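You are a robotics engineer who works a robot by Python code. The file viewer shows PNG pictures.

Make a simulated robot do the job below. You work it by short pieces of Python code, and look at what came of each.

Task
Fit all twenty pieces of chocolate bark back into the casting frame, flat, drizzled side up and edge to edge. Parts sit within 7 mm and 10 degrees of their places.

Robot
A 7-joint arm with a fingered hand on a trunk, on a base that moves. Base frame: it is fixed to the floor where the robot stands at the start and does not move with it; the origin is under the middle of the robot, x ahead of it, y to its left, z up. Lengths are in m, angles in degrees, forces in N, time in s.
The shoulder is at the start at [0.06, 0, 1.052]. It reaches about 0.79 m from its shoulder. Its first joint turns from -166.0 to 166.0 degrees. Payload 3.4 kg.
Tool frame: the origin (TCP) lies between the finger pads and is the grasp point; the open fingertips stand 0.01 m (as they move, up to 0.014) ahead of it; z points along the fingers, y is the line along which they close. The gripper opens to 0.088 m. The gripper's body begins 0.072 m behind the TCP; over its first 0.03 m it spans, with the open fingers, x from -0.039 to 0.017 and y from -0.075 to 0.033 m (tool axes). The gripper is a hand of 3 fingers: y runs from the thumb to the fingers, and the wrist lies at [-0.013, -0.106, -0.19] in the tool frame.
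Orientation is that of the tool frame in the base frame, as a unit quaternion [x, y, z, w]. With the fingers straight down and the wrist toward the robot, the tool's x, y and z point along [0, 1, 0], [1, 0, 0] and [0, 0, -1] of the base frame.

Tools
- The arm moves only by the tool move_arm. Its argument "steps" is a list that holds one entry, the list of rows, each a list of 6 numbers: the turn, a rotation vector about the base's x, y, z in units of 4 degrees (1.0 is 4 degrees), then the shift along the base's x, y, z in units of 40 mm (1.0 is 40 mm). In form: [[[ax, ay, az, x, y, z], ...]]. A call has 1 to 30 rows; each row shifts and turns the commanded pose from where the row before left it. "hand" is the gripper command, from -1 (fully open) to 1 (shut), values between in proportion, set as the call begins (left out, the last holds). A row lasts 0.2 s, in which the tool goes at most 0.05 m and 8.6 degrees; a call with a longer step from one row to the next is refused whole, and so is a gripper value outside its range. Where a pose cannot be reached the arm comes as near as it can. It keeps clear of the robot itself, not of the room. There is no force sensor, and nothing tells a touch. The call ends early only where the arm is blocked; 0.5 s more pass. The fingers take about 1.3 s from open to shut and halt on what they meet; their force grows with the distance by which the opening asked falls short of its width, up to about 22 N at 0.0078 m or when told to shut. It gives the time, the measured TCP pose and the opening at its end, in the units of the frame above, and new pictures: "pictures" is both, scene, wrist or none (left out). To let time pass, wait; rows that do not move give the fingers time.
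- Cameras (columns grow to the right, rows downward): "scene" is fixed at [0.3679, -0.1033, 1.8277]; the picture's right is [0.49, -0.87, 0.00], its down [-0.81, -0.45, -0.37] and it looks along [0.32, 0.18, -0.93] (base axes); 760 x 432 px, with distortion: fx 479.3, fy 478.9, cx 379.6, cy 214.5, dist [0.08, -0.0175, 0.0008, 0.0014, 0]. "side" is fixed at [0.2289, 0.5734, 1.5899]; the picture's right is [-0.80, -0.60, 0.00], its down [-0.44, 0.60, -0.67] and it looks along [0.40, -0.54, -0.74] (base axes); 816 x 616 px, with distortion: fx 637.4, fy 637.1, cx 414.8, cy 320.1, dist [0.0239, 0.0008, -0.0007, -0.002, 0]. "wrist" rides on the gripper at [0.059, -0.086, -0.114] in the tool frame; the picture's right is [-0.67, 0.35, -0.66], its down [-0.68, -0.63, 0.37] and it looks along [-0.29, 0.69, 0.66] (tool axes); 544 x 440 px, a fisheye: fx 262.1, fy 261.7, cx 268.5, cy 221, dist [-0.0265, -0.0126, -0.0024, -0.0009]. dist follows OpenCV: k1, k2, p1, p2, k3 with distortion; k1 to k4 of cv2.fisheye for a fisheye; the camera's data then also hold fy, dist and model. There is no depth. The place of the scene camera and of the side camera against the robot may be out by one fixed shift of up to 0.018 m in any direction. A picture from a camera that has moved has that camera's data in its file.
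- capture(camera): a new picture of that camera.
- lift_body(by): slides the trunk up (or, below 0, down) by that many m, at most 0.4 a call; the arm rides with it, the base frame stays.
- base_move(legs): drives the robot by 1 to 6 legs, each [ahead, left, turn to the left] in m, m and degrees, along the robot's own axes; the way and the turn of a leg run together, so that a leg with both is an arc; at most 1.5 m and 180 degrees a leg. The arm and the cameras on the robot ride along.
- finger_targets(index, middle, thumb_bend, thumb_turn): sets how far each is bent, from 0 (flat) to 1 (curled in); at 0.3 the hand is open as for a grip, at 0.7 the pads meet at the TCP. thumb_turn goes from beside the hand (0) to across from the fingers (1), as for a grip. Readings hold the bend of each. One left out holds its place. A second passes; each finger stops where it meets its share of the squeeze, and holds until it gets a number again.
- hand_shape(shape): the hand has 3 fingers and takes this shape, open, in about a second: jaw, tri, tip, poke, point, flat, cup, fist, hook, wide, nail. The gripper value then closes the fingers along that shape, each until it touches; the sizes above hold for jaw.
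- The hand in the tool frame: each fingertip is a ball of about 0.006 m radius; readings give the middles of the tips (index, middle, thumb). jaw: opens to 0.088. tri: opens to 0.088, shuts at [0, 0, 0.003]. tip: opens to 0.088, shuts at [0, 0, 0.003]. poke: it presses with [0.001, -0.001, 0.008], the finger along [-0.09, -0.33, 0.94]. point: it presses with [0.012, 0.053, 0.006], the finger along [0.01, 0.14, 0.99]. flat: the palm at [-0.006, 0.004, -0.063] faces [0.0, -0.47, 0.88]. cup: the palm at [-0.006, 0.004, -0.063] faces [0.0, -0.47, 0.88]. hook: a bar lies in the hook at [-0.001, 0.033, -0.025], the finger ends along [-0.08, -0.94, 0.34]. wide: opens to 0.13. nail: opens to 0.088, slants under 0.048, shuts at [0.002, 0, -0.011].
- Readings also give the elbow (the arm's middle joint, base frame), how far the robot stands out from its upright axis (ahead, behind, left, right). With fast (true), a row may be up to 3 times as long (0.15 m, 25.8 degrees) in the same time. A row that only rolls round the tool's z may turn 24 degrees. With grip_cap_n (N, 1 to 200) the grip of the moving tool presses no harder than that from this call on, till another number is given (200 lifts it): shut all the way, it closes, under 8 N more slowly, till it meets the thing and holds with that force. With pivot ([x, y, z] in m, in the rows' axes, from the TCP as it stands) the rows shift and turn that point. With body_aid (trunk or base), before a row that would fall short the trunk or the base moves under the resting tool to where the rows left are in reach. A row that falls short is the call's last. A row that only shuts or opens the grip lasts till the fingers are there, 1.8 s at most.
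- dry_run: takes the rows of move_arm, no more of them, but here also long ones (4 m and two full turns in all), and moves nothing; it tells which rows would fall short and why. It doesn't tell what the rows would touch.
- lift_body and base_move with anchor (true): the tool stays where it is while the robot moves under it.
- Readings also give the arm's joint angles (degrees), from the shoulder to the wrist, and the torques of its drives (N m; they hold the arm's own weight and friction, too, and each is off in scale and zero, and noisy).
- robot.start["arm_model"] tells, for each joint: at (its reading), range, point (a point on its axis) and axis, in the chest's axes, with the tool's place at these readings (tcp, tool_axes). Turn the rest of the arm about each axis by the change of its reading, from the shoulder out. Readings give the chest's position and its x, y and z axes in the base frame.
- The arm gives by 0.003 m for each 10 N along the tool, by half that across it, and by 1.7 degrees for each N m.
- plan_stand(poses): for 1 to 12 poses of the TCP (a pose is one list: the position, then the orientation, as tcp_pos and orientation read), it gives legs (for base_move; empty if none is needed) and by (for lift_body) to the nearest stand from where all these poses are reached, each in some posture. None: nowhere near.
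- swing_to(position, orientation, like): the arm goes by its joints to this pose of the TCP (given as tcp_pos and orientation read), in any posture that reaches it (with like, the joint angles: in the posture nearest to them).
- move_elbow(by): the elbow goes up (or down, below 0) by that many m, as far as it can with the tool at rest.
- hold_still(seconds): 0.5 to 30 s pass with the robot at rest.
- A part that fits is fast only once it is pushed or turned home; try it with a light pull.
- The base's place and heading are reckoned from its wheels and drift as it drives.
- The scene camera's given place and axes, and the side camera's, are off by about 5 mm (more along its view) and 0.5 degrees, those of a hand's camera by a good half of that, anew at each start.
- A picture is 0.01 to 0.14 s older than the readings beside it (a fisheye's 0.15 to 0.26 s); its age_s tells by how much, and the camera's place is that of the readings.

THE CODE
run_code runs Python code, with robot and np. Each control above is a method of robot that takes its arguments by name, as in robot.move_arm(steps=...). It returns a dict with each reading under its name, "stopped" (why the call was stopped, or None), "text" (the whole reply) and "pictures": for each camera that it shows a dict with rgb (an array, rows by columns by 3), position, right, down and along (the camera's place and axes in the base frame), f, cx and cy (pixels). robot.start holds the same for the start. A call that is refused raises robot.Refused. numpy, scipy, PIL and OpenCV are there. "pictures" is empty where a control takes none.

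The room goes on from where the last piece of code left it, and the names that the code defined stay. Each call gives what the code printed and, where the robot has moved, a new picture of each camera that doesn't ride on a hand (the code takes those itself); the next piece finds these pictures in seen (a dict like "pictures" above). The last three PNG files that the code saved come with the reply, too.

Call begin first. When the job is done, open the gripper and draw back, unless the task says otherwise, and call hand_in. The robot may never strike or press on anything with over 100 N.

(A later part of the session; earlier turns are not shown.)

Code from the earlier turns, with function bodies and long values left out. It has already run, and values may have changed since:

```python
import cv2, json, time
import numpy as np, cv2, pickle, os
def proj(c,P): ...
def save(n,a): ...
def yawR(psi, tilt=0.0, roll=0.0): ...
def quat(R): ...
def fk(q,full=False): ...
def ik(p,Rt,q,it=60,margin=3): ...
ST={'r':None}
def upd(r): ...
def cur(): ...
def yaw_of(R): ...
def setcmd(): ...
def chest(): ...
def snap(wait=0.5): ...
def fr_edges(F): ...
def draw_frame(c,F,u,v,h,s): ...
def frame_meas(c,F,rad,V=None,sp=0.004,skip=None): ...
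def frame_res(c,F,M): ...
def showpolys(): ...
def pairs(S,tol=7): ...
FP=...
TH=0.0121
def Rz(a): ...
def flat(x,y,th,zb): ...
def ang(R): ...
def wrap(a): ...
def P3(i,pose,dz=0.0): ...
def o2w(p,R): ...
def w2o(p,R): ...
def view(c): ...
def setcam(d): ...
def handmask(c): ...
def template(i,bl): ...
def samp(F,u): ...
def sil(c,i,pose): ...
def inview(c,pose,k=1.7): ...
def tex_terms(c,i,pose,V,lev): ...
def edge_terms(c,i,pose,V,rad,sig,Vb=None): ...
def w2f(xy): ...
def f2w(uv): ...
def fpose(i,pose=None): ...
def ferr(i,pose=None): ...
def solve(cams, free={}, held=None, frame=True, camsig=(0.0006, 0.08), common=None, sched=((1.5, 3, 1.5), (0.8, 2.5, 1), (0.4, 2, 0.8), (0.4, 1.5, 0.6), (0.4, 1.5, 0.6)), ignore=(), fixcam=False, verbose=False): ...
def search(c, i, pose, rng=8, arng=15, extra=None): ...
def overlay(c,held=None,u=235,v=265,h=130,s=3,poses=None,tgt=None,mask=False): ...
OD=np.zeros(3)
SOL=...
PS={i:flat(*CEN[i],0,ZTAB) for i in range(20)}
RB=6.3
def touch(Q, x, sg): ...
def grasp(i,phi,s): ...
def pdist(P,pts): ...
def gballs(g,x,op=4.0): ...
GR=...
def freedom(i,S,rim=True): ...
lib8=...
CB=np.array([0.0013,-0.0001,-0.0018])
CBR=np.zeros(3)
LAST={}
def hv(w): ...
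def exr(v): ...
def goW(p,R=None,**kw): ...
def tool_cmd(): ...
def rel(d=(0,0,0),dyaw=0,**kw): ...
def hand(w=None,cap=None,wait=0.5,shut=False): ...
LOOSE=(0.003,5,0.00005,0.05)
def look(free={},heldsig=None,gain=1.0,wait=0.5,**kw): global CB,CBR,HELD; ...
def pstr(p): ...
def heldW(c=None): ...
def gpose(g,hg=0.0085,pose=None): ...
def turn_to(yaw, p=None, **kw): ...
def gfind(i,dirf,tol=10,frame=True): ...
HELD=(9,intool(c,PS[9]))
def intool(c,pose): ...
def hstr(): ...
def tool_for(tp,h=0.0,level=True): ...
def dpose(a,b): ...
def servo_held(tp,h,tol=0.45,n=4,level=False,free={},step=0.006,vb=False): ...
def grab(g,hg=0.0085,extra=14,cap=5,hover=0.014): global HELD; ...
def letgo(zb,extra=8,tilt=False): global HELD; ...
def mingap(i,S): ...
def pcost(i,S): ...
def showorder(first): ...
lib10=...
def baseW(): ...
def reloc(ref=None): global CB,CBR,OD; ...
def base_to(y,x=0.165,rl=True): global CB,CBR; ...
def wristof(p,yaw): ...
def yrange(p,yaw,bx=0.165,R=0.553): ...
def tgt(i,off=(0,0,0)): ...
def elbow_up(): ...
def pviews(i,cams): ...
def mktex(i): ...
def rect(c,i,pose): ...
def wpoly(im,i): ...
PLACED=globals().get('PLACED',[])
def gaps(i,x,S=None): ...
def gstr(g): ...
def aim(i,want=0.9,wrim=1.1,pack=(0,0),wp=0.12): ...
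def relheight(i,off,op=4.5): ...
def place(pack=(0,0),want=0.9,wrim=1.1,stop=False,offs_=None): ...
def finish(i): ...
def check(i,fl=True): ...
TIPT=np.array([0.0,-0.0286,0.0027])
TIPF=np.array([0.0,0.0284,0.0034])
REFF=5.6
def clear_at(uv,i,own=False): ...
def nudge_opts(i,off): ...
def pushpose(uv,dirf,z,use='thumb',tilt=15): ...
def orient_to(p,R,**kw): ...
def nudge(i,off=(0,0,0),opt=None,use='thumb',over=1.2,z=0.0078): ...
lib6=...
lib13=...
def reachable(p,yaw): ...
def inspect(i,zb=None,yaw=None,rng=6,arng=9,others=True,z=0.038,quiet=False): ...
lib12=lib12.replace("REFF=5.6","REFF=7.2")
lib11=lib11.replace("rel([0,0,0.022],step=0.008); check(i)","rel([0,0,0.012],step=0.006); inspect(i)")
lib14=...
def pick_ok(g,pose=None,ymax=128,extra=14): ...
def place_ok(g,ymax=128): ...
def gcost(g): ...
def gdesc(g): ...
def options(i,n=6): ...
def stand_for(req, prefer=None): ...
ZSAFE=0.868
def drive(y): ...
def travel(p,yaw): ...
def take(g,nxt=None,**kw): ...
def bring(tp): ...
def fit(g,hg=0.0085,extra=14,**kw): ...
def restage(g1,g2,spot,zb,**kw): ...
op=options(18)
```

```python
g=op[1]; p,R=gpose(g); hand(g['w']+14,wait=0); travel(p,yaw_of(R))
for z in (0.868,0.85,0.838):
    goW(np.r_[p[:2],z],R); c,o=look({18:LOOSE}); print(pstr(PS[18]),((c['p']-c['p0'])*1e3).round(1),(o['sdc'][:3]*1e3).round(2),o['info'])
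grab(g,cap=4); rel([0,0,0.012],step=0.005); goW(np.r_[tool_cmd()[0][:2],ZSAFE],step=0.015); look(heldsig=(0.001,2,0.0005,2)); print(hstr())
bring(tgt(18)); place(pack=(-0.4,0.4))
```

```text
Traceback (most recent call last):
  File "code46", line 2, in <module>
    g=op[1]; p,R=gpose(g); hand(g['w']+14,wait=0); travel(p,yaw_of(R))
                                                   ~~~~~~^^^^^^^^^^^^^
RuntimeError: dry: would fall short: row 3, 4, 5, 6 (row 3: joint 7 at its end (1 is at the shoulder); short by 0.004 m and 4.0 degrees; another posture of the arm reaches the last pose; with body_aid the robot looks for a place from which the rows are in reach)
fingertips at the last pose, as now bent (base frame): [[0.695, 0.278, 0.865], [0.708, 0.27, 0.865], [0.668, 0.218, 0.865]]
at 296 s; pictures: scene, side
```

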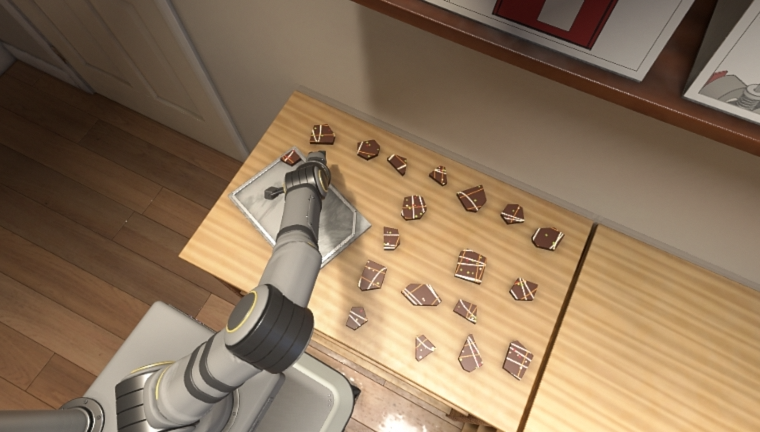

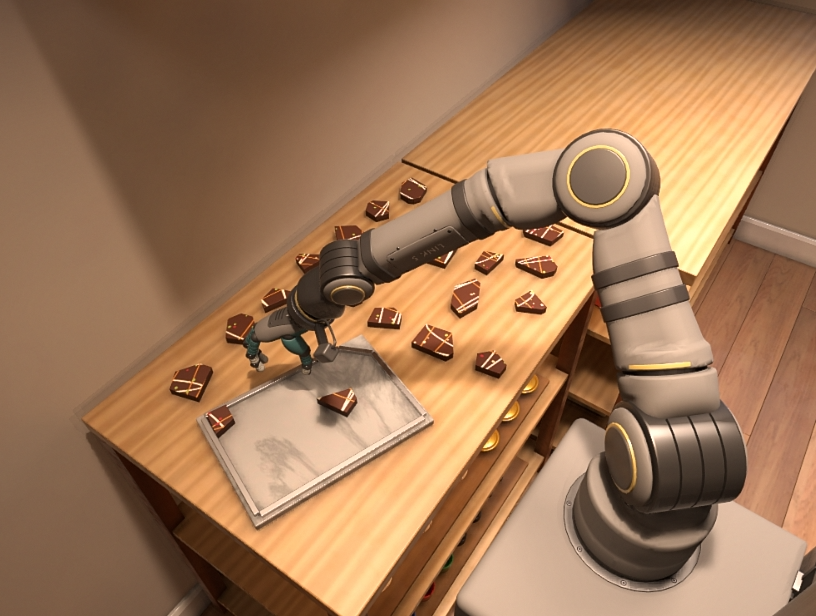

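```python
print(ST['r']['joint angles'],ST['r']['elbow'],cur()[0],ST['yaw'])
def canon(p,R,sw=0):
    # posture with the elbow above the shoulder-wrist line and joint 6 positive
    po=np.asarray(p)-chest(); best=None
    for q5,q7 in ((0,0),(60,-60),(-60,60),(60,-120),(-60,120)):
        w=po+R@[-0.013,-0.106,-0.19]; a=np.degrees(np.arctan2(w[1],w[0]-0.06))
        q,e=ik(po,R,[-a+sw*0.7,40,sw,90,q5,40,q7])
        if e<1e-3 and q[5]>0:
            c=abs(q[2]-sw)+0.3*abs(q[4])+0.3*abs(q[6])
            if best is None or c<best[0]: best=(c,q)
    return None if best is None else best[1]
p,R=cur(); print(canon(p,R).round())
for y in (-120,-90,-60,-30,0,30,60,90,120,150): 
    q=canon([0.637,0.217,0.85],yawR(y)); print(y,None if q is None else q.round())
```

```text
[45.1, 47.4, 56.9, 105.2, 117.4, -19.5, -159.7] [0.388, 0.0639, 1.2152] [0.7176 0.2456 0.8684] 24.83814973415329
[ -1.  31.  -1. 105.  58.  18. -77.]
-120 [-15.  45.   1.  84. -26.  80. 147.]
-90 [-19.  36.   0. 100. -40.  64. 134.]
-60 [-19.  28.  -0. 115. -57.  45. 123.]
-30 [-16.  21.  -3. 126. -81.  24. 118.]
0 [   9.   19.   13.  130. -138.    8.  138.]
30 [   9.   22.    3.  125.   85.   20. -115.]
60 [  10.   29.   -0.  113.   60.   41. -118.]
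90 [   9.   38.   -1.   97.   44.   61. -128.]
120 [   6.   47.   -1.   82.   30.   78. -140.]
150 [   0.   54.   -1.   69.   18.   91. -157.]
at 296 s; pictures: none, as the robot has not moved
```

```python
def repose():
    global CB,CBR
    p,R=tool_cmd(); goW(np.r_[p[:2],0.96],R); p,R=cur(); q=canon(p,R); q0=np.array(ST['r']['joint angles'])
    path=np.array([fk(q0+(q-q0)*t)[0]+chest() for t in np.linspace(0,1,21)]); print('swing',q0,'->',q.round(),path.min(0).round(3),path.max(0).round(3))
    assert path[:,2].min()>0.9 and path[:,0].max()<0.86
    r=upd(robot.swing_to(position=[float(v) for v in p],orientation=[float(v) for v in quat(R)],like=[float(v) for v in q])); upd(robot.hold_still(seconds=0.5))
    setcmd(); CB=np.zeros(3); CBR=np.zeros(3); print(r['stopped'],ST['r']['joint angles'])
repose()
lib14=lib14.replace("""    n=max(1,int(np.ceil(abs(yaw-y0)/40))""","""    d0=wrap(y0-np.degrees(a0)); d1=wrap(yaw-np.degrees(a1))
    def mv(r,a,y):
        xy=sh+r*np.array([np.cos(a),np.sin(a)])-wristof(np.zeros(3),y); goW(np.r_[xy,ZSAFE],yawR(y)); ST['yaw']=y
    cross=d0*d1<0 or min(abs(d0),abs(d1))<25
    if cross and min(r0,r1)<0.42 and (abs(yaw-y0)>15 or np.linalg.norm(w1-w0)>0.08):
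        if r0<0.44: mv(0.46,a0,y0)
        r0=max(r0,0.46); r1e=max(r1,0.46); n=max(1,int(np.ceil(abs(yaw-y0)/40)),int(np.ceil(abs(a1-a0)/0.35)))
        for k in range(1,n+1): t=k/n; mv(min(r0+(r1e-r0)*t,0.5) if k<n else r1e,a0+(a1-a0)*t,y0+(yaw-y0)*t)
        if r1<r1e: mv(r1,a1,yaw)
        return
    n=max(1,int(np.ceil(abs(yaw-y0)/40))""").replace("np.maximum(0,0.33-d)*8","np.maximum(0,0.37-d)*8")
exec(lib14)
g=op[1]; p,R=gpose(g); travel(p,yaw_of(R)); print(ST['r']['joint angles'])
for z in (0.868,0.85,0.838):
    goW(np.r_[p[:2],z],R); c,o=look({18:LOOSE}); print(pstr(PS[18]),((c['p']-c['p0'])*1e3).round(1),(o['sdc'][:3]*1e3).round(2),o['info'])
```

```text
swing [  56.2   47.3   76.9  101.9  122.8  -36.1 -165.9] -> [ 19.  21.  23. 102.  17.  25. -38.] [0.717 0.237 0.958] [0.789 0.277 0.976]
None [17.7, 21.2, 21.1, 101.7, 18.0, 25.8, -39.0]
[45.9, 47.4, 47.5, 95.6, 4.3, 55.4, -102.7]
[638.2 218.0 824.8 | yaw -76.3 tilt 0.0] [ 0.3 -1.4  0.1] [0.18 0.18 0.24] {18: [(0.91, 1.0)], 'fr': [(445, 0.4)]}
[637.8 219.4 824.8 | yaw -76.7 tilt 0.0] [ 0.6 -0.3 -0.5] [0.18 0.14 0.23] {18: [(0.97, 1.0)], 'fr': [(413, 0.38)]}
[637.8 219.1 824.8 | yaw -77.1 tilt 0.0] [ 0.1  0.3 -0.8] [0.16 0.13 0.19] {18: [(0.98, 0.95)], 'fr': [(437, 0.35)]}
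at 310 s; pictures: scene, side
```

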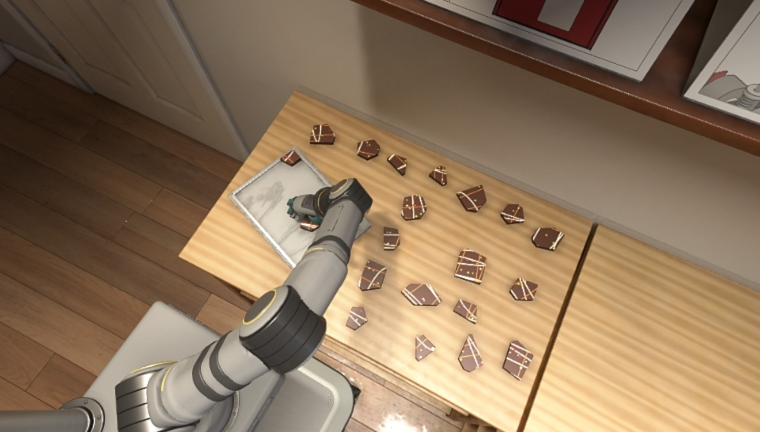

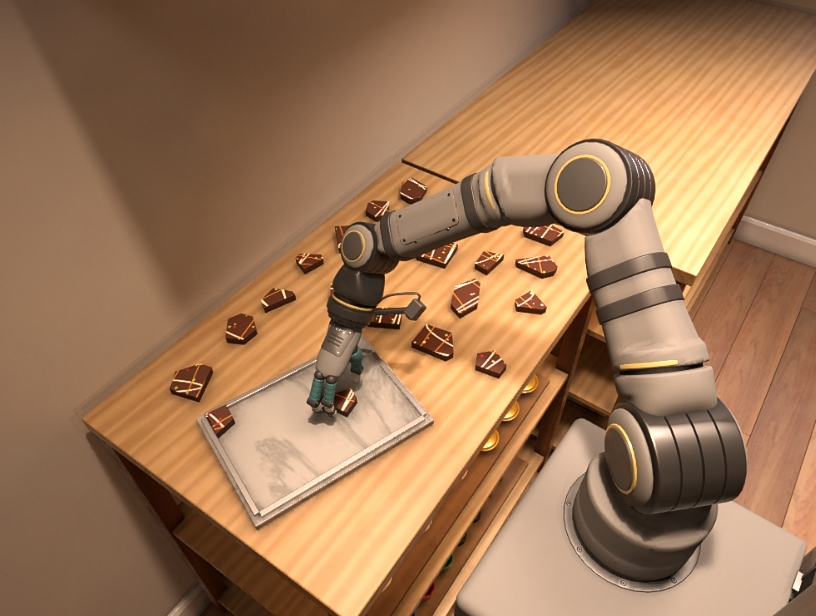

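```python
def edge_report(c):
    M=frame_meas(c,FP,2.0,c['hm']==0); E=fr_edges(FP); s=''
    for m in M:
        if len(m[1])>=8: r=frame_res(c,FP,[m]); s+='%d.%d:%+.1f(%d) '%(m[0]//4 if m[0]<20 else 10+(m[0]-20)//2,m[0]%4 if m[0]<20 else m[0]%2,np.median(r),len(r))
    return s
print(edge_report(c)); i1=np.hstack([draw_frame(c,FP,*proj(c,np.r_[f2w(q),FP[10]]),35,5) for q in ([253,137],[217,173],[253,0],[120,0])])
VV=[]
for pp,y in [([0.70,0.10],20),([0.76,0.2],10),([0.68,0.2],40)]:
    travel(np.array(pp),y); c=view(snap()); c2=dict(c); o=solve([c2],frame=False,ignore=(9,18)); d1=(c2['p']-c2['p0'])*1e3; rep=edge_report(c2); c3=dict(c); o3=solve([c3],ignore=range(20))
    print('pieces only',d1.round(1),(o['sdc'][:3]*1e3).round(2),'frame only',((c3['p']-c3['p0'])*1e3).round(1),rep); VV.append(c2)
save('a.png',i1)
```

```text
0.0:+0.3(51) 0.1:-0.4(59) 0.2:-1.0(50) 1.0:+0.3(33) 1.1:+0.2(32) 2.0:+0.2(12) 2.1:-0.2(12) 3.0:-0.4(28) 3.1:-0.8(31) 3.2:-0.1(26) 10.0:+0.1(68) 11.0:+0.2(36) 12.0:-0.2(33) 
pieces only [-0.4  0.3 -0.7] [0.18 0.19 0.2 ] frame only [-0.7  0.2 -0.3] 1.0:+0.1(24) 1.1:+0.3(24) 2.0:+0.3(12) 2.1:+0.1(12) 3.0:+0.2(47) 3.1:-1.5(15) 3.2:+0.4(45) 11.0:+0.5(28) 12.0:-0.0(69) 
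pieces only [ 0.1  0.5 -0.9] [0.26 0.27 0.23] frame only [-0.5  0.3 -0.6] 2.0:-0.0(11) 2.2:+0.3(11) 3.0:+0.2(44) 3.1:-0.7(38) 3.2:+0.3(41) 4.0:+0.1(19) 4.1:-0.8(12) 4.2:+0.5(19) 12.0:-0.5(69) 13.0:-1.3(16) 
pieces only [ 0.5 -0.   0.3] [0.45 0.4  0.4 ] frame only [ 0.  -0.2 -0.2] 0.0:-0.0(54) 0.1:+0.4(51) 1.0:-0.2(23) 1.1:+0.4(22) 2.1:-1.0(12) 2.2:+0.1(8) 3.0:+0.2(25) 3.1:-1.1(21) 3.2:+0.6(20) 10.0:+0.3(52) 11.0:+0.1(37) 12.0:+0.2(39)
at 323 s; pictures: scene, side, a.png
```

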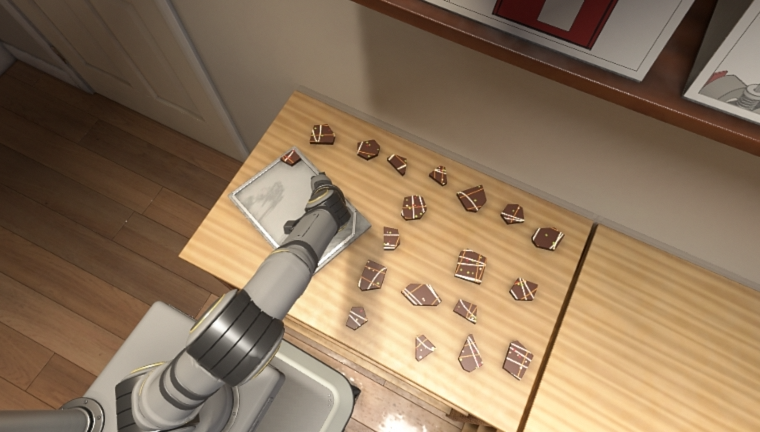

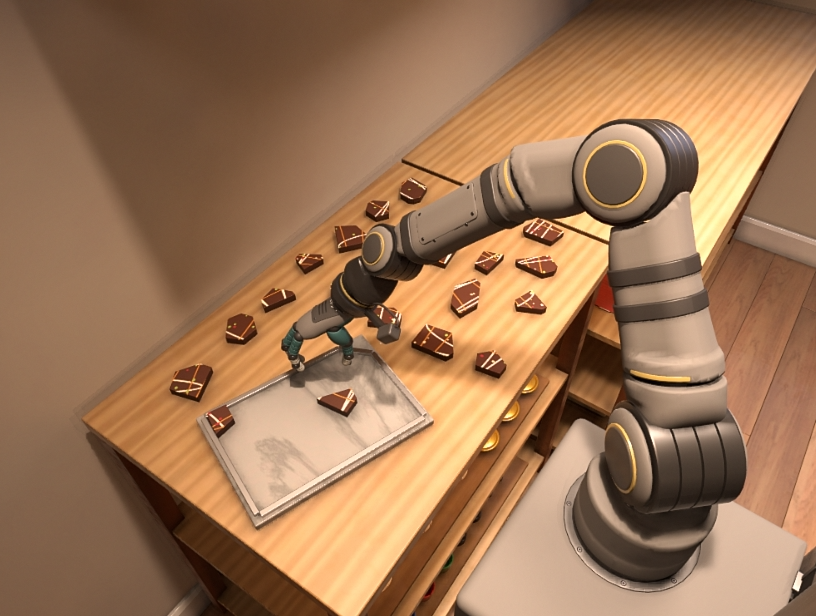

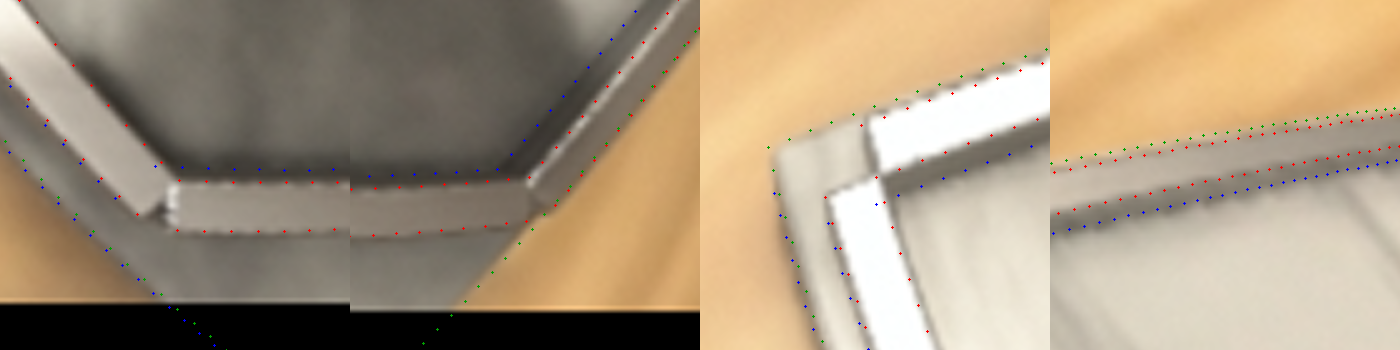

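```python
for y,off_ in [(-60,[0.0,0.0]),(-20,[0.03,-0.02]),(50,[0.02,0.01]),(93,[0.0,0.0])]:
    pp=PS[18][0][:2]-(yawR(y)@np.r_[off_,0])[:2]; travel(pp,y); goW(np.r_[pp,0.85]); VV.append(view(snap()))
for c in VV: c['p'],c['R']=c['p0'].copy(),c['R0'].copy(); setcam(c)
o=solve(VV,free={18:(0.003,5,0.003,0.05)},sched=((1.5,3,1.5),(0.8,2.5,1))+((0.4,2,0.8),)*4); print(pstr(o['pos'][18]),o['info'][18],(o['sd'][18][:3]*1e3).round(2)); print([((c['p']-c['p0'])*1e3).round(1).tolist() for c in VV])
P18=o['pos'][18]; PS[18]=P18
for c in VV[3:]:
    o=solve([c],free={18:LOOSE}); print(dpose(o['pos'][18],P18).round(2))
print(ST['r']['joint angles'])
```

```text
[637.4 218.3 826.0 | yaw -76.8 tilt 0.0] [(1.0, 1.0), (0.97, 0.79), (1.0, 1.0), (0.76, 0.85), (0.94, 1.0), (0.99, 1.0), (0.98, 0.84)] [0.07 0.08 0.14]
[[-0.5, 0.3, -1.0], [0.1, 0.6, -1.5], [0.2, -0.1, -0.2], [-0.0, 0.4, -0.4], [0.4, 0.3, -0.8], [0.4, 0.1, -1.1], [0.6, -0.9, -1.0]]
[-0.5  -0.77  0.   -0.04]
[-0.27 -0.79 -0.    0.23]
[0.31 0.32 0.   0.1 ]
[ 0.01  0.08  0.   -0.25]
[45.2, 49.7, 47.5, 96.9, 2.8, 52.1, -102.4]
at 352 s; pictures: scene, side
```

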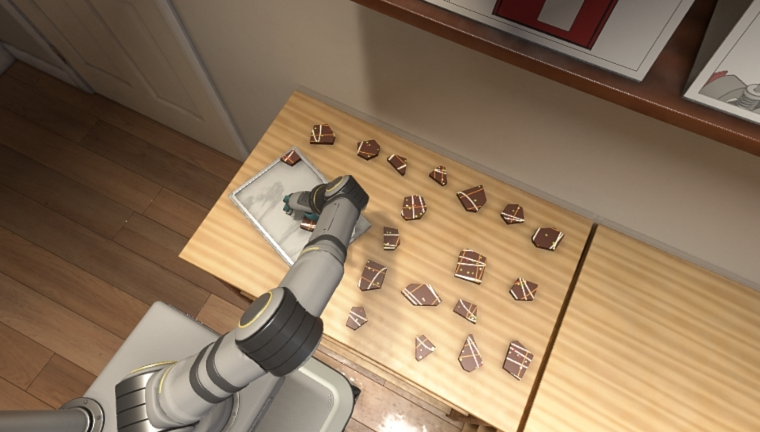

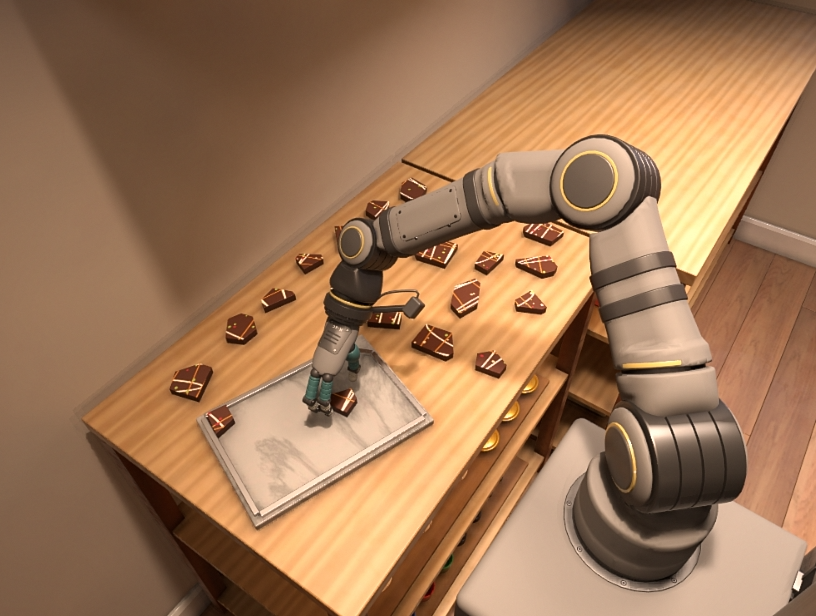

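```python
ZF=0.8138; ODZ=-0.0006
lib6=lib6.replace("np.r_[OD[:2],0]","np.r_[OD[:2],ODZ]").replace("FP[9]","ZF")
lib8=lib8.replace("    po,Ro=w2o(c['p'],c['R']); CB=CB+gain","    global ODZ\n    dd=(c['p']-c['p0'])*0.12; OD[:2]+=dd[:2]; ODZ+=dd[2]\n    po,Ro=w2o(c['p'],c['R']); CB=CB+gain").replace("CB=np.array([0.0013,-0.0001,-0.0018]); CBR=np.zeros(3); HELD=None; LAST={}","")
lib10=lib10.replace("FP[9]","ZF").replace("np.r_[OD[:2],0]","np.r_[OD[:2],ODZ]")
lib11=lib11.replace("FP[9]","ZF").replace("FP[10]","ZF+0.0058"); lib12=lib12.replace("FP[9]","ZF"); lib13=lib13.replace("FP[9]","ZF")
for n in (6,8,10,11,12,13,14): exec(globals()['lib%d'%n]); open('lib%d.py'%n,'w').write(globals()['lib%d'%n])
for i in (9,18): PS[i]=flat(*PS[i][0][:2],ang(PS[i][1]),ZF)
grab(g,cap=4); rel([0,0,0.012],step=0.005); goW(np.r_[tool_cmd()[0][:2],ZSAFE],step=0.015); look(heldsig=(0.001,2,0.0005,2)); print(hstr())
bring(tgt(18)); place(pack=(-0.4,0.4))
```

```text
grab 18 err [0.4 0.6 0.3] open 34.5 of 38.8 moved [-0.1  0.4  0.1 -1.9] in-hand [ 0.6  4.6 -0.4] n [-0.5  0.1] yaw -99.9 [(0.98, 0.57)]
in-hand [ 0.2  4.6 -0.4] n [-1.2  0.4] yaw -100.9
aim [ 0.9  0.4 -0.2] {9: 0.9, 'r3': 1.5} approach [ 2.2 -0.2 -0.1] min gap 2.1 release 4.0 (rim)
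down [-0.  -0.   1.1 -0.3] slip [0. 0. 0.] tilt change 0.2
soft [ 0.2 -0.6  0.1] 0.2 n [ 0.6 -0.7] 0.0346
final [ 0.2  0.2  0.4 -0.1] {9: 0.7, 'r3': 1.3}
letgo 18 shift (tool xy) [ 0.4 -0.9] dz -4.2 dyaw -0.8 [(0.99, 0.82)] [742.5 306.9 826.1 | yaw 165.7 tilt 0.3]
INSPECT 18 s 0.89 [(0.96, 1.0)] dz -1.1 tilt 1.0 err [-0.3 -0.3 -0.8] {9: 0.2, 'r3': 2.0} nbrs {9: [-0.2, 1.0, -2.8]}
at 384 s; pictures: scene, side, a.png
```

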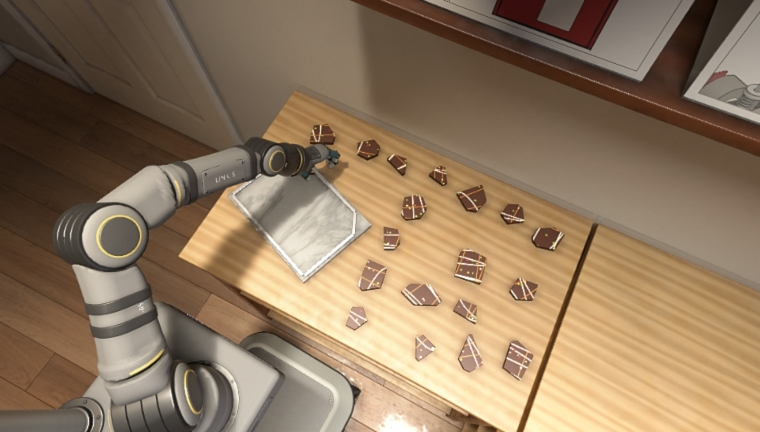

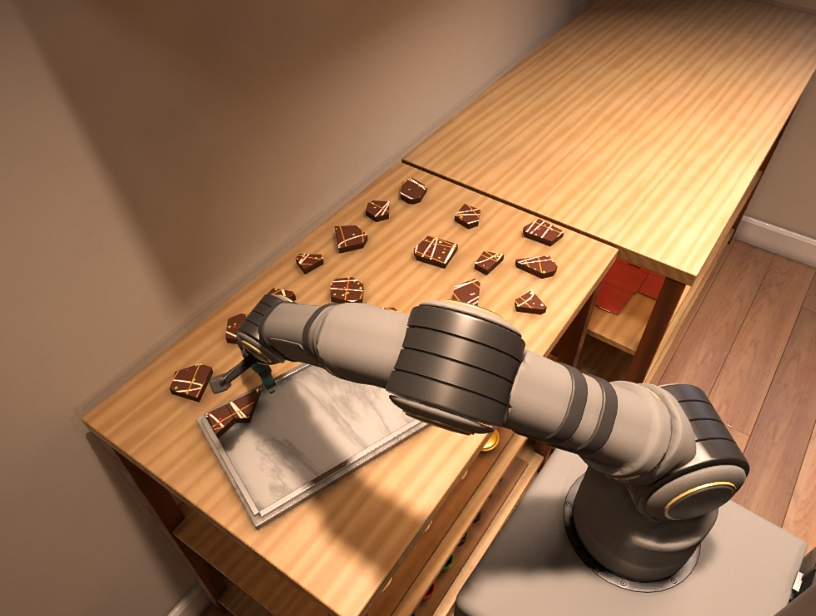

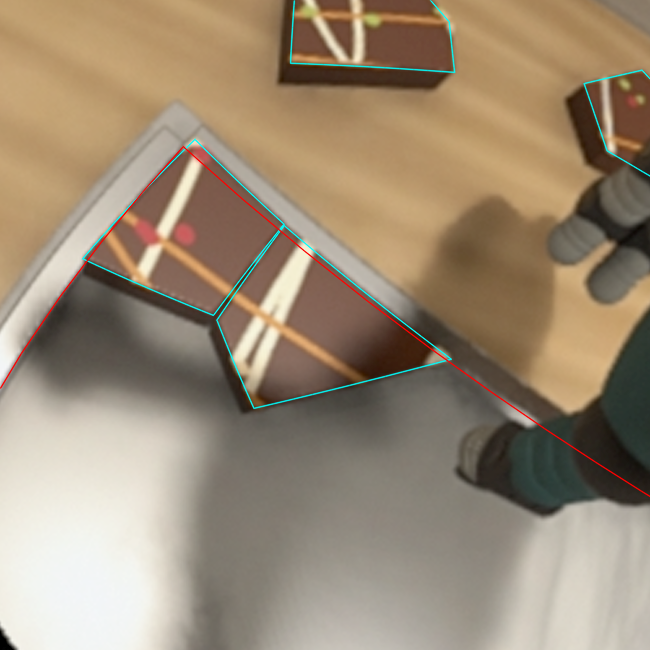

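```python
OP={}
for i in (8,16,15,12): print('piece',i); OP[i]=options(i,4)
print(baseW().round(3))
```

```text
piece 8
0 dir 186 phi 24 s 0 q 10 w 49 a [-7, -7, -5] mg [11, 7, 9] blk [] c 4.0 | pick (24, -0.418, 0.392) place (78, -0.035, 0.507)
1 dir 106 phi 304 s 0 q 6 w 35 a [4, 4, 4] mg [12, 5, 24] blk [9, 18] c 5.4 | pick (-56, -0.261, 0.504) place (-2, -0.063, 0.73)
2 dir 286 phi 124 s 0 q 6 w 35 a [-4, -4, -4] mg [16, 22, 12] blk [9] c 5.4 | pick (124, -0.16, 0.081) place None
3 dir 6 phi 204 s -2 q 11 w 50 a [5, 5, 7] mg [4, 3, 16] blk [18] c 7.7 | pick None place (-102, 0.208, 0.691)
piece 16
0 dir 7 phi 320 s -2 q 8 w 43 a [-4, -4, -4] mg [31, 16, 4] blk [] c 2.0 | pick (-40, -0.66, 0.342) place (-101, 0.151, 0.654)
1 dir 187 phi 140 s 10 q 16 w 42 a [4, 4, 4] mg [2, 5, 15] blk [] c 6.6 | pick None place (79, -0.101, 0.483)
2 dir 135 phi 88 s 2 q 24 w 48 a [3, 3, -2] mg [9, 24, 0] blk [18] c 18.3 | pick (88, -0.77, 0.111) place (27, -0.158, 0.622)
3 dir 167 phi 120 s 4 q 23 w 42 a [24, -29, -16] mg [3, 7, 12] blk [18] c 18.4 | pick (120, -0.699, 0.09) place (59, -0.138, 0.533)
piece 15
0 dir 175 phi 168 s 0 q 7 w 59 a [4, 4, 5] mg [19, 4, 20] blk [] c 2.5 | pick None place (67, -0.108, 0.603)
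1 dir 355 phi 348 s 0 q 7 w 59 a [-5, -5, -4] mg [13, 12, 12] blk [] c 2.6 | pick (-12, -0.782, 0.195) place (-113, 0.182, 0.722)
2 dir 275 phi 268 s 0 q 10 w 44 a [-3, -3, -7] mg [15, 26, 23] blk [] c 3.0 | pick (-92, -0.619, 0.225) place None
3 dir 99 phi 92 s 0 q 10 w 44 a [3, 3, 7] mg [21, 17, 21] blk [] c 3.0 | pick (92, -0.808, -0.01) place (-9, -0.079, 0.784)
piece 12
0 dir 5 phi 280 s 2 q 4 w 47 a [2, 2, 2] mg [18, 12, 30] blk [] c 1.1 | pick (-80, -0.296, 0.57) place (-103, 0.109, 0.601)
1 dir 185 phi 100 s -4 q 5 w 47 a [-2, -2, -2] mg [26, 21, 22] blk [] c 1.1 | pick (100, -0.44, 0.306) place (77, -0.143, 0.427)
2 dir 273 phi 188 s -8 q 23 w 64 a [29, -28, 3] mg [7, 4, 14] blk [] c 14.9 | pick None place None
3 dir 77 phi 352 s 6 q 25 w 66 a [13, 13, 12] mg [18, 12, 6] blk [] c 18.0 | pick (-8, -0.442, 0.53) place (-31, -0.096, 0.699)
[0.164 0.184 0.043]
at 384 s; pictures: none, as the robot has not moved
```

```python
t0=time.time(); fit(OP[8][0],pack=(-0.4,0.4)); print(time.time()-t0,ST['r']['joint angles'])
```

```text
grab 8 err [-0.4  0.1 -0.1] open 45.2 of 49.2 moved [-0.8 -0.3 -0.2 -0.5] in-hand [ 0.   0.5 -0.5] n [-0.4 -0.1] yaw 114.1 [(0.97, 0.5)]
aim [-0.8 -0.2 -0.1] {9: 1.4, 18: 0.9, 'r4': 1.1} approach [ 0.1 -2.1 -0. ] min gap 2.0 release 4.0 (rim)
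down [-0.4  0.8  0.9  0.3] slip [-0.1  0.1  0.1] tilt change 0.2
soft [-0.1 -0.2  0.1] -0.1 n [0.5 0.1] 0.0461
final [-0.2  0.1  0.3 -0.6] {9: 1.7, 18: 1.2, 'r4': 0.9}
letgo 8 shift (tool xy) [-0.9  1.4] dz -6.9 dyaw 0.2 [(0.94, 0.79)] [717.8 345.5 823.3 | yaw 53.8 tilt 4.7]
INSPECT 8 s 0.93 [(0.98, 1.0)] dz 0.7 tilt 0.5 err [ 0.2 -0.3 -2.5] {9: 2.2, 18: 0.3, 'r4': 1.2} nbrs {9: [-0.4, 0.7, -2.7], 18: [-0.6, -0.5, -1.2]}
103.05304551124573 [11.6, 65.7, 39.2, 58.0, 0.1, 50.8, -74.1]
at 419 s; pictures: scene, side, a.png
```

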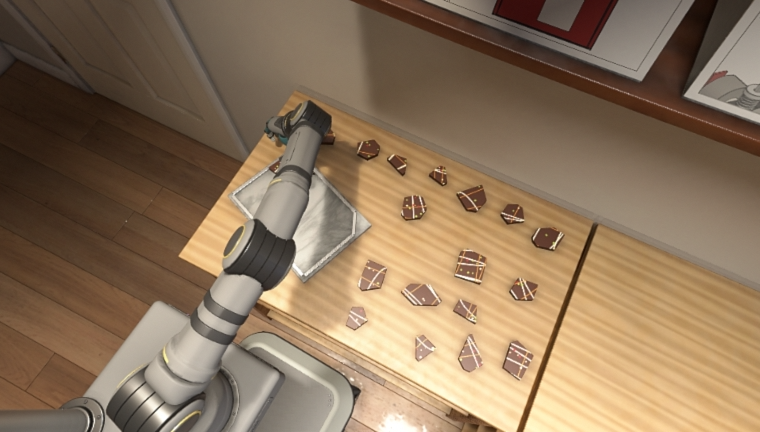

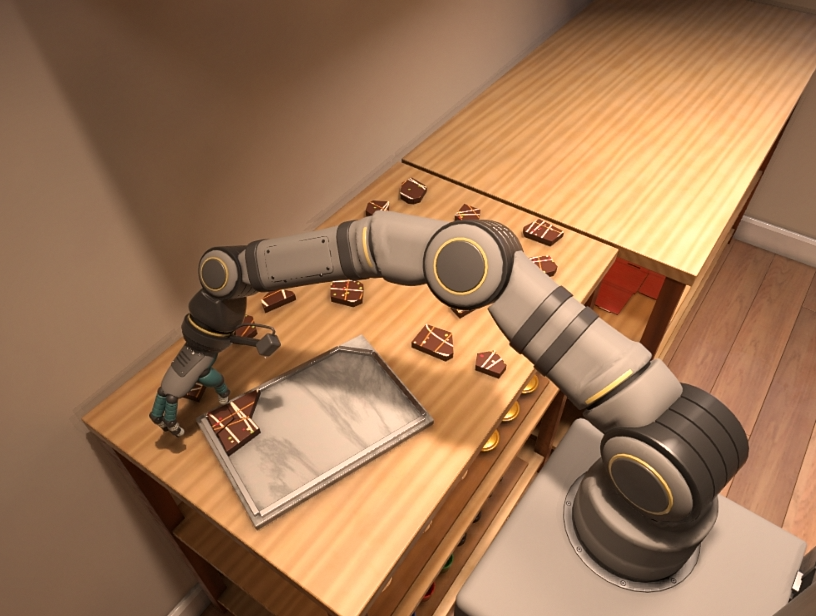

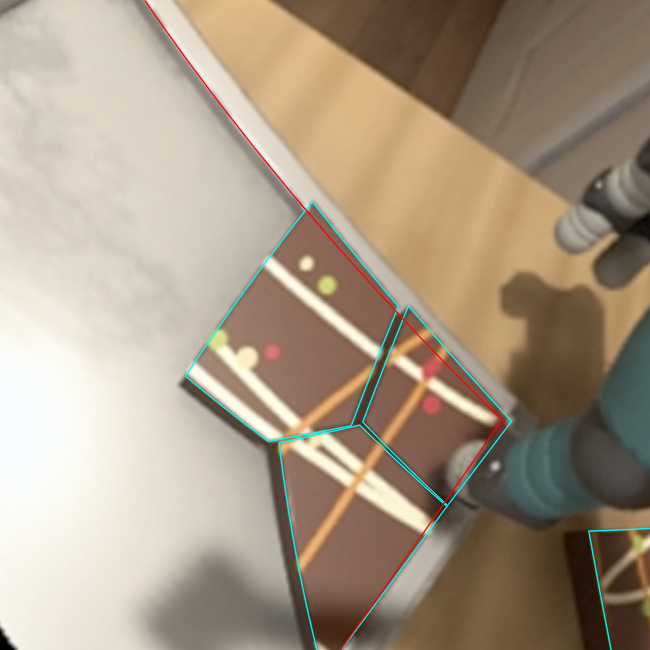

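```python
lib12=lib12[:lib12.index("def nudge(i,")]+r'''
def nudge(i,off=(0,0,0),opt=None,use='thumb',z=0.0078,extra=0.0,insp=True):
    off=np.array(off,float); e,k,t,b,n=opt or nudge_opts(i,off)[0]; dirf=np.degrees(np.arctan2(-n[1],-n[0])); z=ZF+z
    def at(s,dz=0): return pushpose(b+n*(REFF+s),dirf,z+dz,use)
    hand(44,wait=0); p,R=at(e+3,0.04); y=yaw_of(R); drive(stand_for([(p,y)]) or baseW()[1]); travel(p,y)
    goW(p,R); goW(*at(e+3,0.016)); look()
    goW(*at(e+2.5,0.0015),step=0.005); look(); goW(*at(e+2),step=0.005); look(); s=0.3-extra; log=[]; tip=TIPT if use=='thumb' else TIPF
    for it in range(3):
        goW(*at(s),step=0.0012,check=False); c,o=look(ignore=(i,))
        sb=(w2f((c['p']+c['R']@tip)[:2])-b)@n-REFF; log.append(round(float(sb),1))
        if sb<0.45-extra: break
        s=0.1-extra
    goW(*at(3.0),step=0.003,check=False); goW(*at(3.0,0.02),step=0.008,check=False); goW(*at(3.0,0.04),check=False)
    print('nudge',i,'edge',k,'t %.2f dir %.0f e %.1f'%(t,dirf,e),log)
    if insp: inspect(i)
'''
exec(lib12); open('lib12.py','w').write(lib12)
no=nudge_opts(8,np.array([-0.5,0.7,0])); print([(round(o[0],1),o[1],round(float(o[2]),2)) for o in no[:6]])
nudge(8,(-0.5,0.7,0))
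```

```text
[(2.1, 4, 0.93), (2.0, 4, 0.88), (1.9, 4, 0.83), (1.7, 4, 0.77), (1.6, 4, 0.72), (1.5, 4, 0.66)]
nudge 8 edge 4 t 0.93 dir 103 e 2.1 [1.2, 0.2]
INSPECT 8 s 0.87 [(0.92, 1.0)] dz 0.8 tilt 0.7 err [-0.8  1.7 -0.3] {9: -0.0, 18: -0.1, 'r4': 1.1} nbrs {9: [-0.1, 1.3, -2.8], 18: [-0.4, 0.2, -0.9]}
at 438 s; pictures: scene, side, a.png
```

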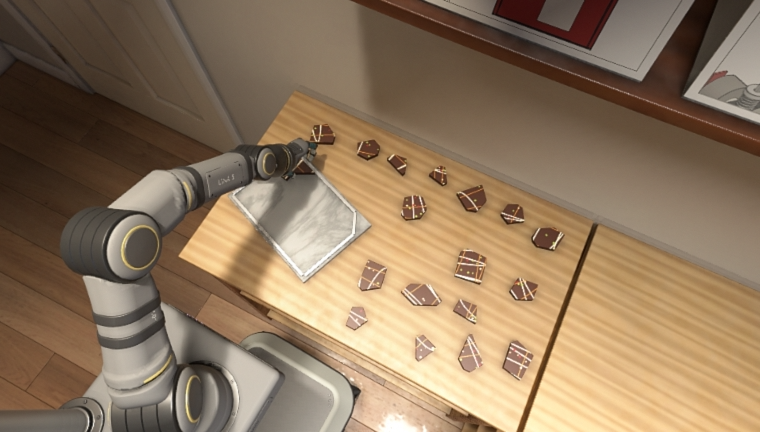

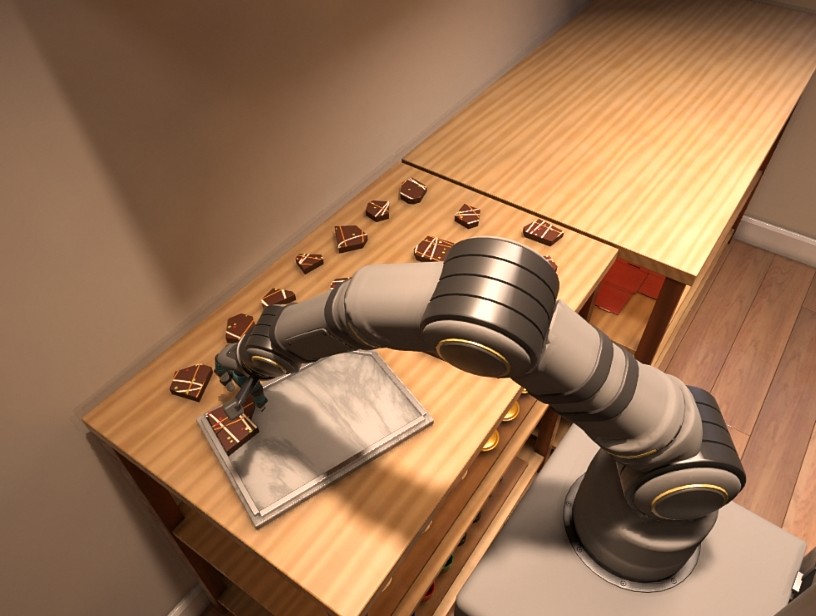

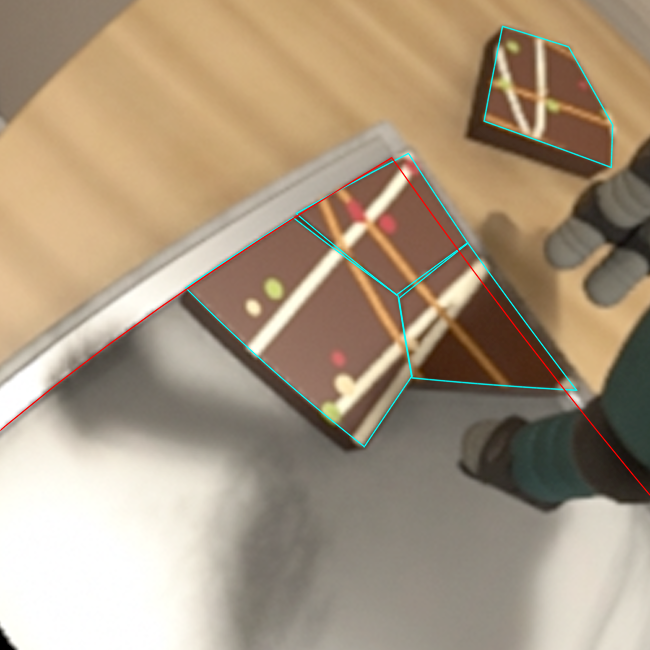

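```python
REFF=7.8; lib12=lib12.replace("REFF=7.2","REFF=7.8")
t0=time.time(); fit(OP[16][0],hg=0.0095,pack=(-0.5,0.5),want=0.8); print(time.time()-t0,ST['r']['joint angles'])
```

```text
grab 16 err [ 0.3  0.8 -0.4] open 39.4 of 43.0 moved [-0.2  0.1 -0.   0.7] in-hand [ 1.1  3.3 -0.1] n [-0.5 -0.4] yaw 49.4 [(0.98, 0.5)]
reloc [[0.4, -1.1], [0.4, -1.1], [0.4, -1.1]] OD [ 0.26 -3.02 -0.1 ] base [0.166 0.33  0.099] dz 0.7 sd [0.17 0.16 0.14] {0: 0.94, 1: 0.87, 2: 0.94, 8: 0.96, 9: 0.99, 12: 0.83, 18: 0.99, 16: 0.97, 'fr': 136}
aim [-0.1  0.1 -0.2] {18: 0.8, 8: 1.3, 'r3': 1.9} approach [ 0.9 -0.6 -0.4] min gap 2.1 release 9.9 (8)
down [ 0.  -0.2  1.2 -0.3] slip [-0.  -0.1 -0.1] tilt change 0.2
soft [-0.   0.  -0.1] 0.5 n [-1.6  0. ] 0.0395
time_s: 485.1
tcp_pos: [0.7094, 0.2979, 0.8374]
orientation: [0.996, -0.094, -0.001, -0.001]
opening: 0.0395
shape: tri
bend: [0.52, 0.53, 0.5, 1.0]
fingertips: [[0.0066, 0.0257, 0.003], [-0.0066, 0.0246, 0.0027], [-0.0016, -0.027, 0.0015]]
joint angles: [-41.4, 69.1, -57.9, 74.0, 18.8, 67.0, 96.5]
joint torques: [-0.23, -6.99, -0.47, -1.47, 0.67, -0.08, -0.04]
elbow: [0.4345, 0.4772, 1.129]
joints allow a turn about the tool's z of: [50.0, -230.0]
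trunk travel left (down, up): [-0.526, 0.064]
robot x, y, heading: [0.1648, 0.3327, 0.2]
stands out: [0.641, 0.261, 0.279, 0.28]
chest position: [0.1643, 0.3346, 1.0524]
chest axes: [[1.0, 0.0008, 0.0011], [-0.0008, 1.0, -0.0007], [-0.0011, 0.0007, 1.0]]
Traceback (most recent call last):
  File "code55", line 3, in <module>
    t0=time.time(); fit(OP[16][0],hg=0.0095,pack=(-0.5,0.5),want=0.8); print(time.time()-t0,ST['r']['joint angles'])
                    ~~~^^^^^^^^^^^^^^^^^^^^^^^^^^^^^^^^^^^^^^^^^^^^^^
RuntimeError: move off (array([ 0.4, -1.3,  8.3]), array([ 0.54, -0.32,  0.38])) None
at 485 s; pictures: scene, side
```

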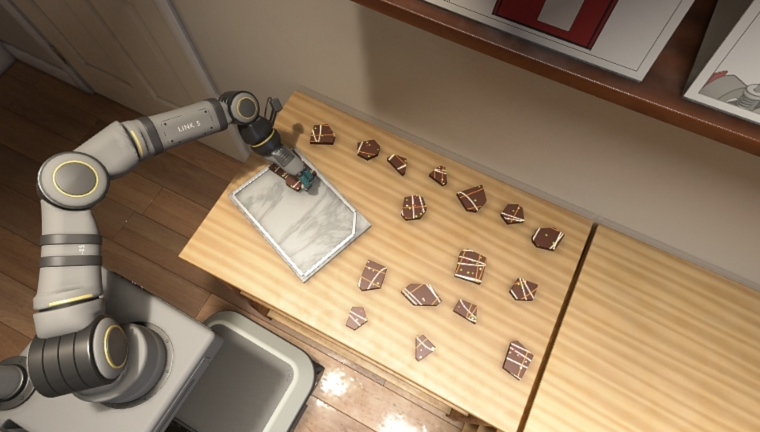

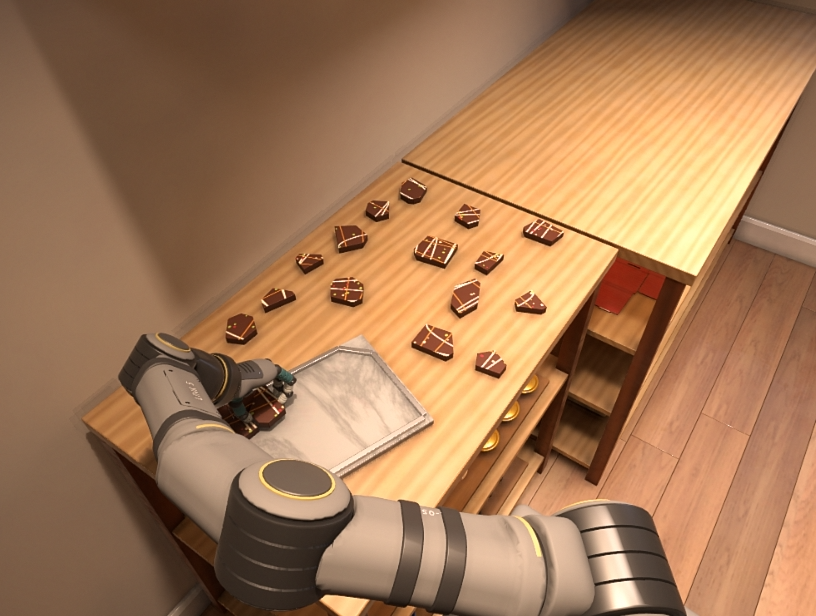

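```python
print('CB',(CB*1e3).round(1),'ODZ',ODZ,hstr(),'last held',pstr(heldW()),'tool',LAST['c']['p'].round(4))
cA=view(snap(0)); 
ST['cp']=ST['cp']-np.array([0.0004,-0.0013,0.0083]); ST['cR']=exr(-np.radians([0.54,-0.32,0.38]))@ST['cR']
for k in range(6):
    r=upd(robot.move_arm(steps=[[[0,0,0,0,0,0.05]]])); ST['cp']=ST['cp']+[0,0,0.002]; r=upd(robot.hold_still(seconds=0.5))
    print(k,'cmd z %.1f meas %.1f'%(ST['cp'][2]*1e3,r['tcp_pos'][2]*1e3),r['joint torques'],r['fingertips'][2])
c,o=look(heldsig=(0.001,2,0.001,2)); print((CB*1e3).round(1),hstr(),pstr(heldW()),fpose(16,heldW())-SOL[16])
save('a.png',np.hstack([overlay(cA,HELD,u=240,v=280,h=90,s=4),overlay(c,HELD,u=240,v=280,h=90,s=4)]))
```

```text
CB [1.4 0.3 6.7] ODZ -0.0007577201307840333 in-hand [ 1.4  2.9 -0.7] n [0.1 1.3] yaw 50.4 last held [712.2 292.0 837.6 | yaw -60.9 tilt 1.4] tool [0.7113 0.2951 0.8369]
0 cmd z 831.1 meas 837.6 [-0.68, -9.25, -2.44, -1.85, 0.25, -0.07, -0.06] [-0.0015, -0.0283, 0.0017]
1 cmd z 833.1 meas 837.8 [-0.69, -9.8, -3.34, -2.31, 0.08, -0.06, -0.02] [-0.0001, -0.0279, 0.0029]
2 cmd z 835.1 meas 838.6 [-0.07, -11.51, -5.37, -2.56, -0.44, 0.03, 0.02] [0.0, -0.0277, 0.0035]
3 cmd z 837.1 meas 839.2 [-0.03, -11.77, -5.27, -2.54, -0.44, 0.03, 0.01] [0.0, -0.0277, 0.0035]
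4 cmd z 839.1 meas 841.4 [-0.02, -11.79, -5.29, -2.54, -0.43, 0.04, 0.02] [0.0, -0.0277, 0.0035]
5 cmd z 841.1 meas 843.6 [-0.01, -11.86, -5.26, -2.56, -0.43, 0.05, 0.02] [0.0, -0.0277, 0.0035]
[2.  1.4 3. ] in-hand [ 1.6  2.5 -0.9] n [0.2 1.2] yaw 50.6 [713.2 293.8 844.3 | yaw -61.6 tilt 0.8] [-1.76858606  0.48711333 -0.49149015]
at 493 s; pictures: scene, side, a.png
```

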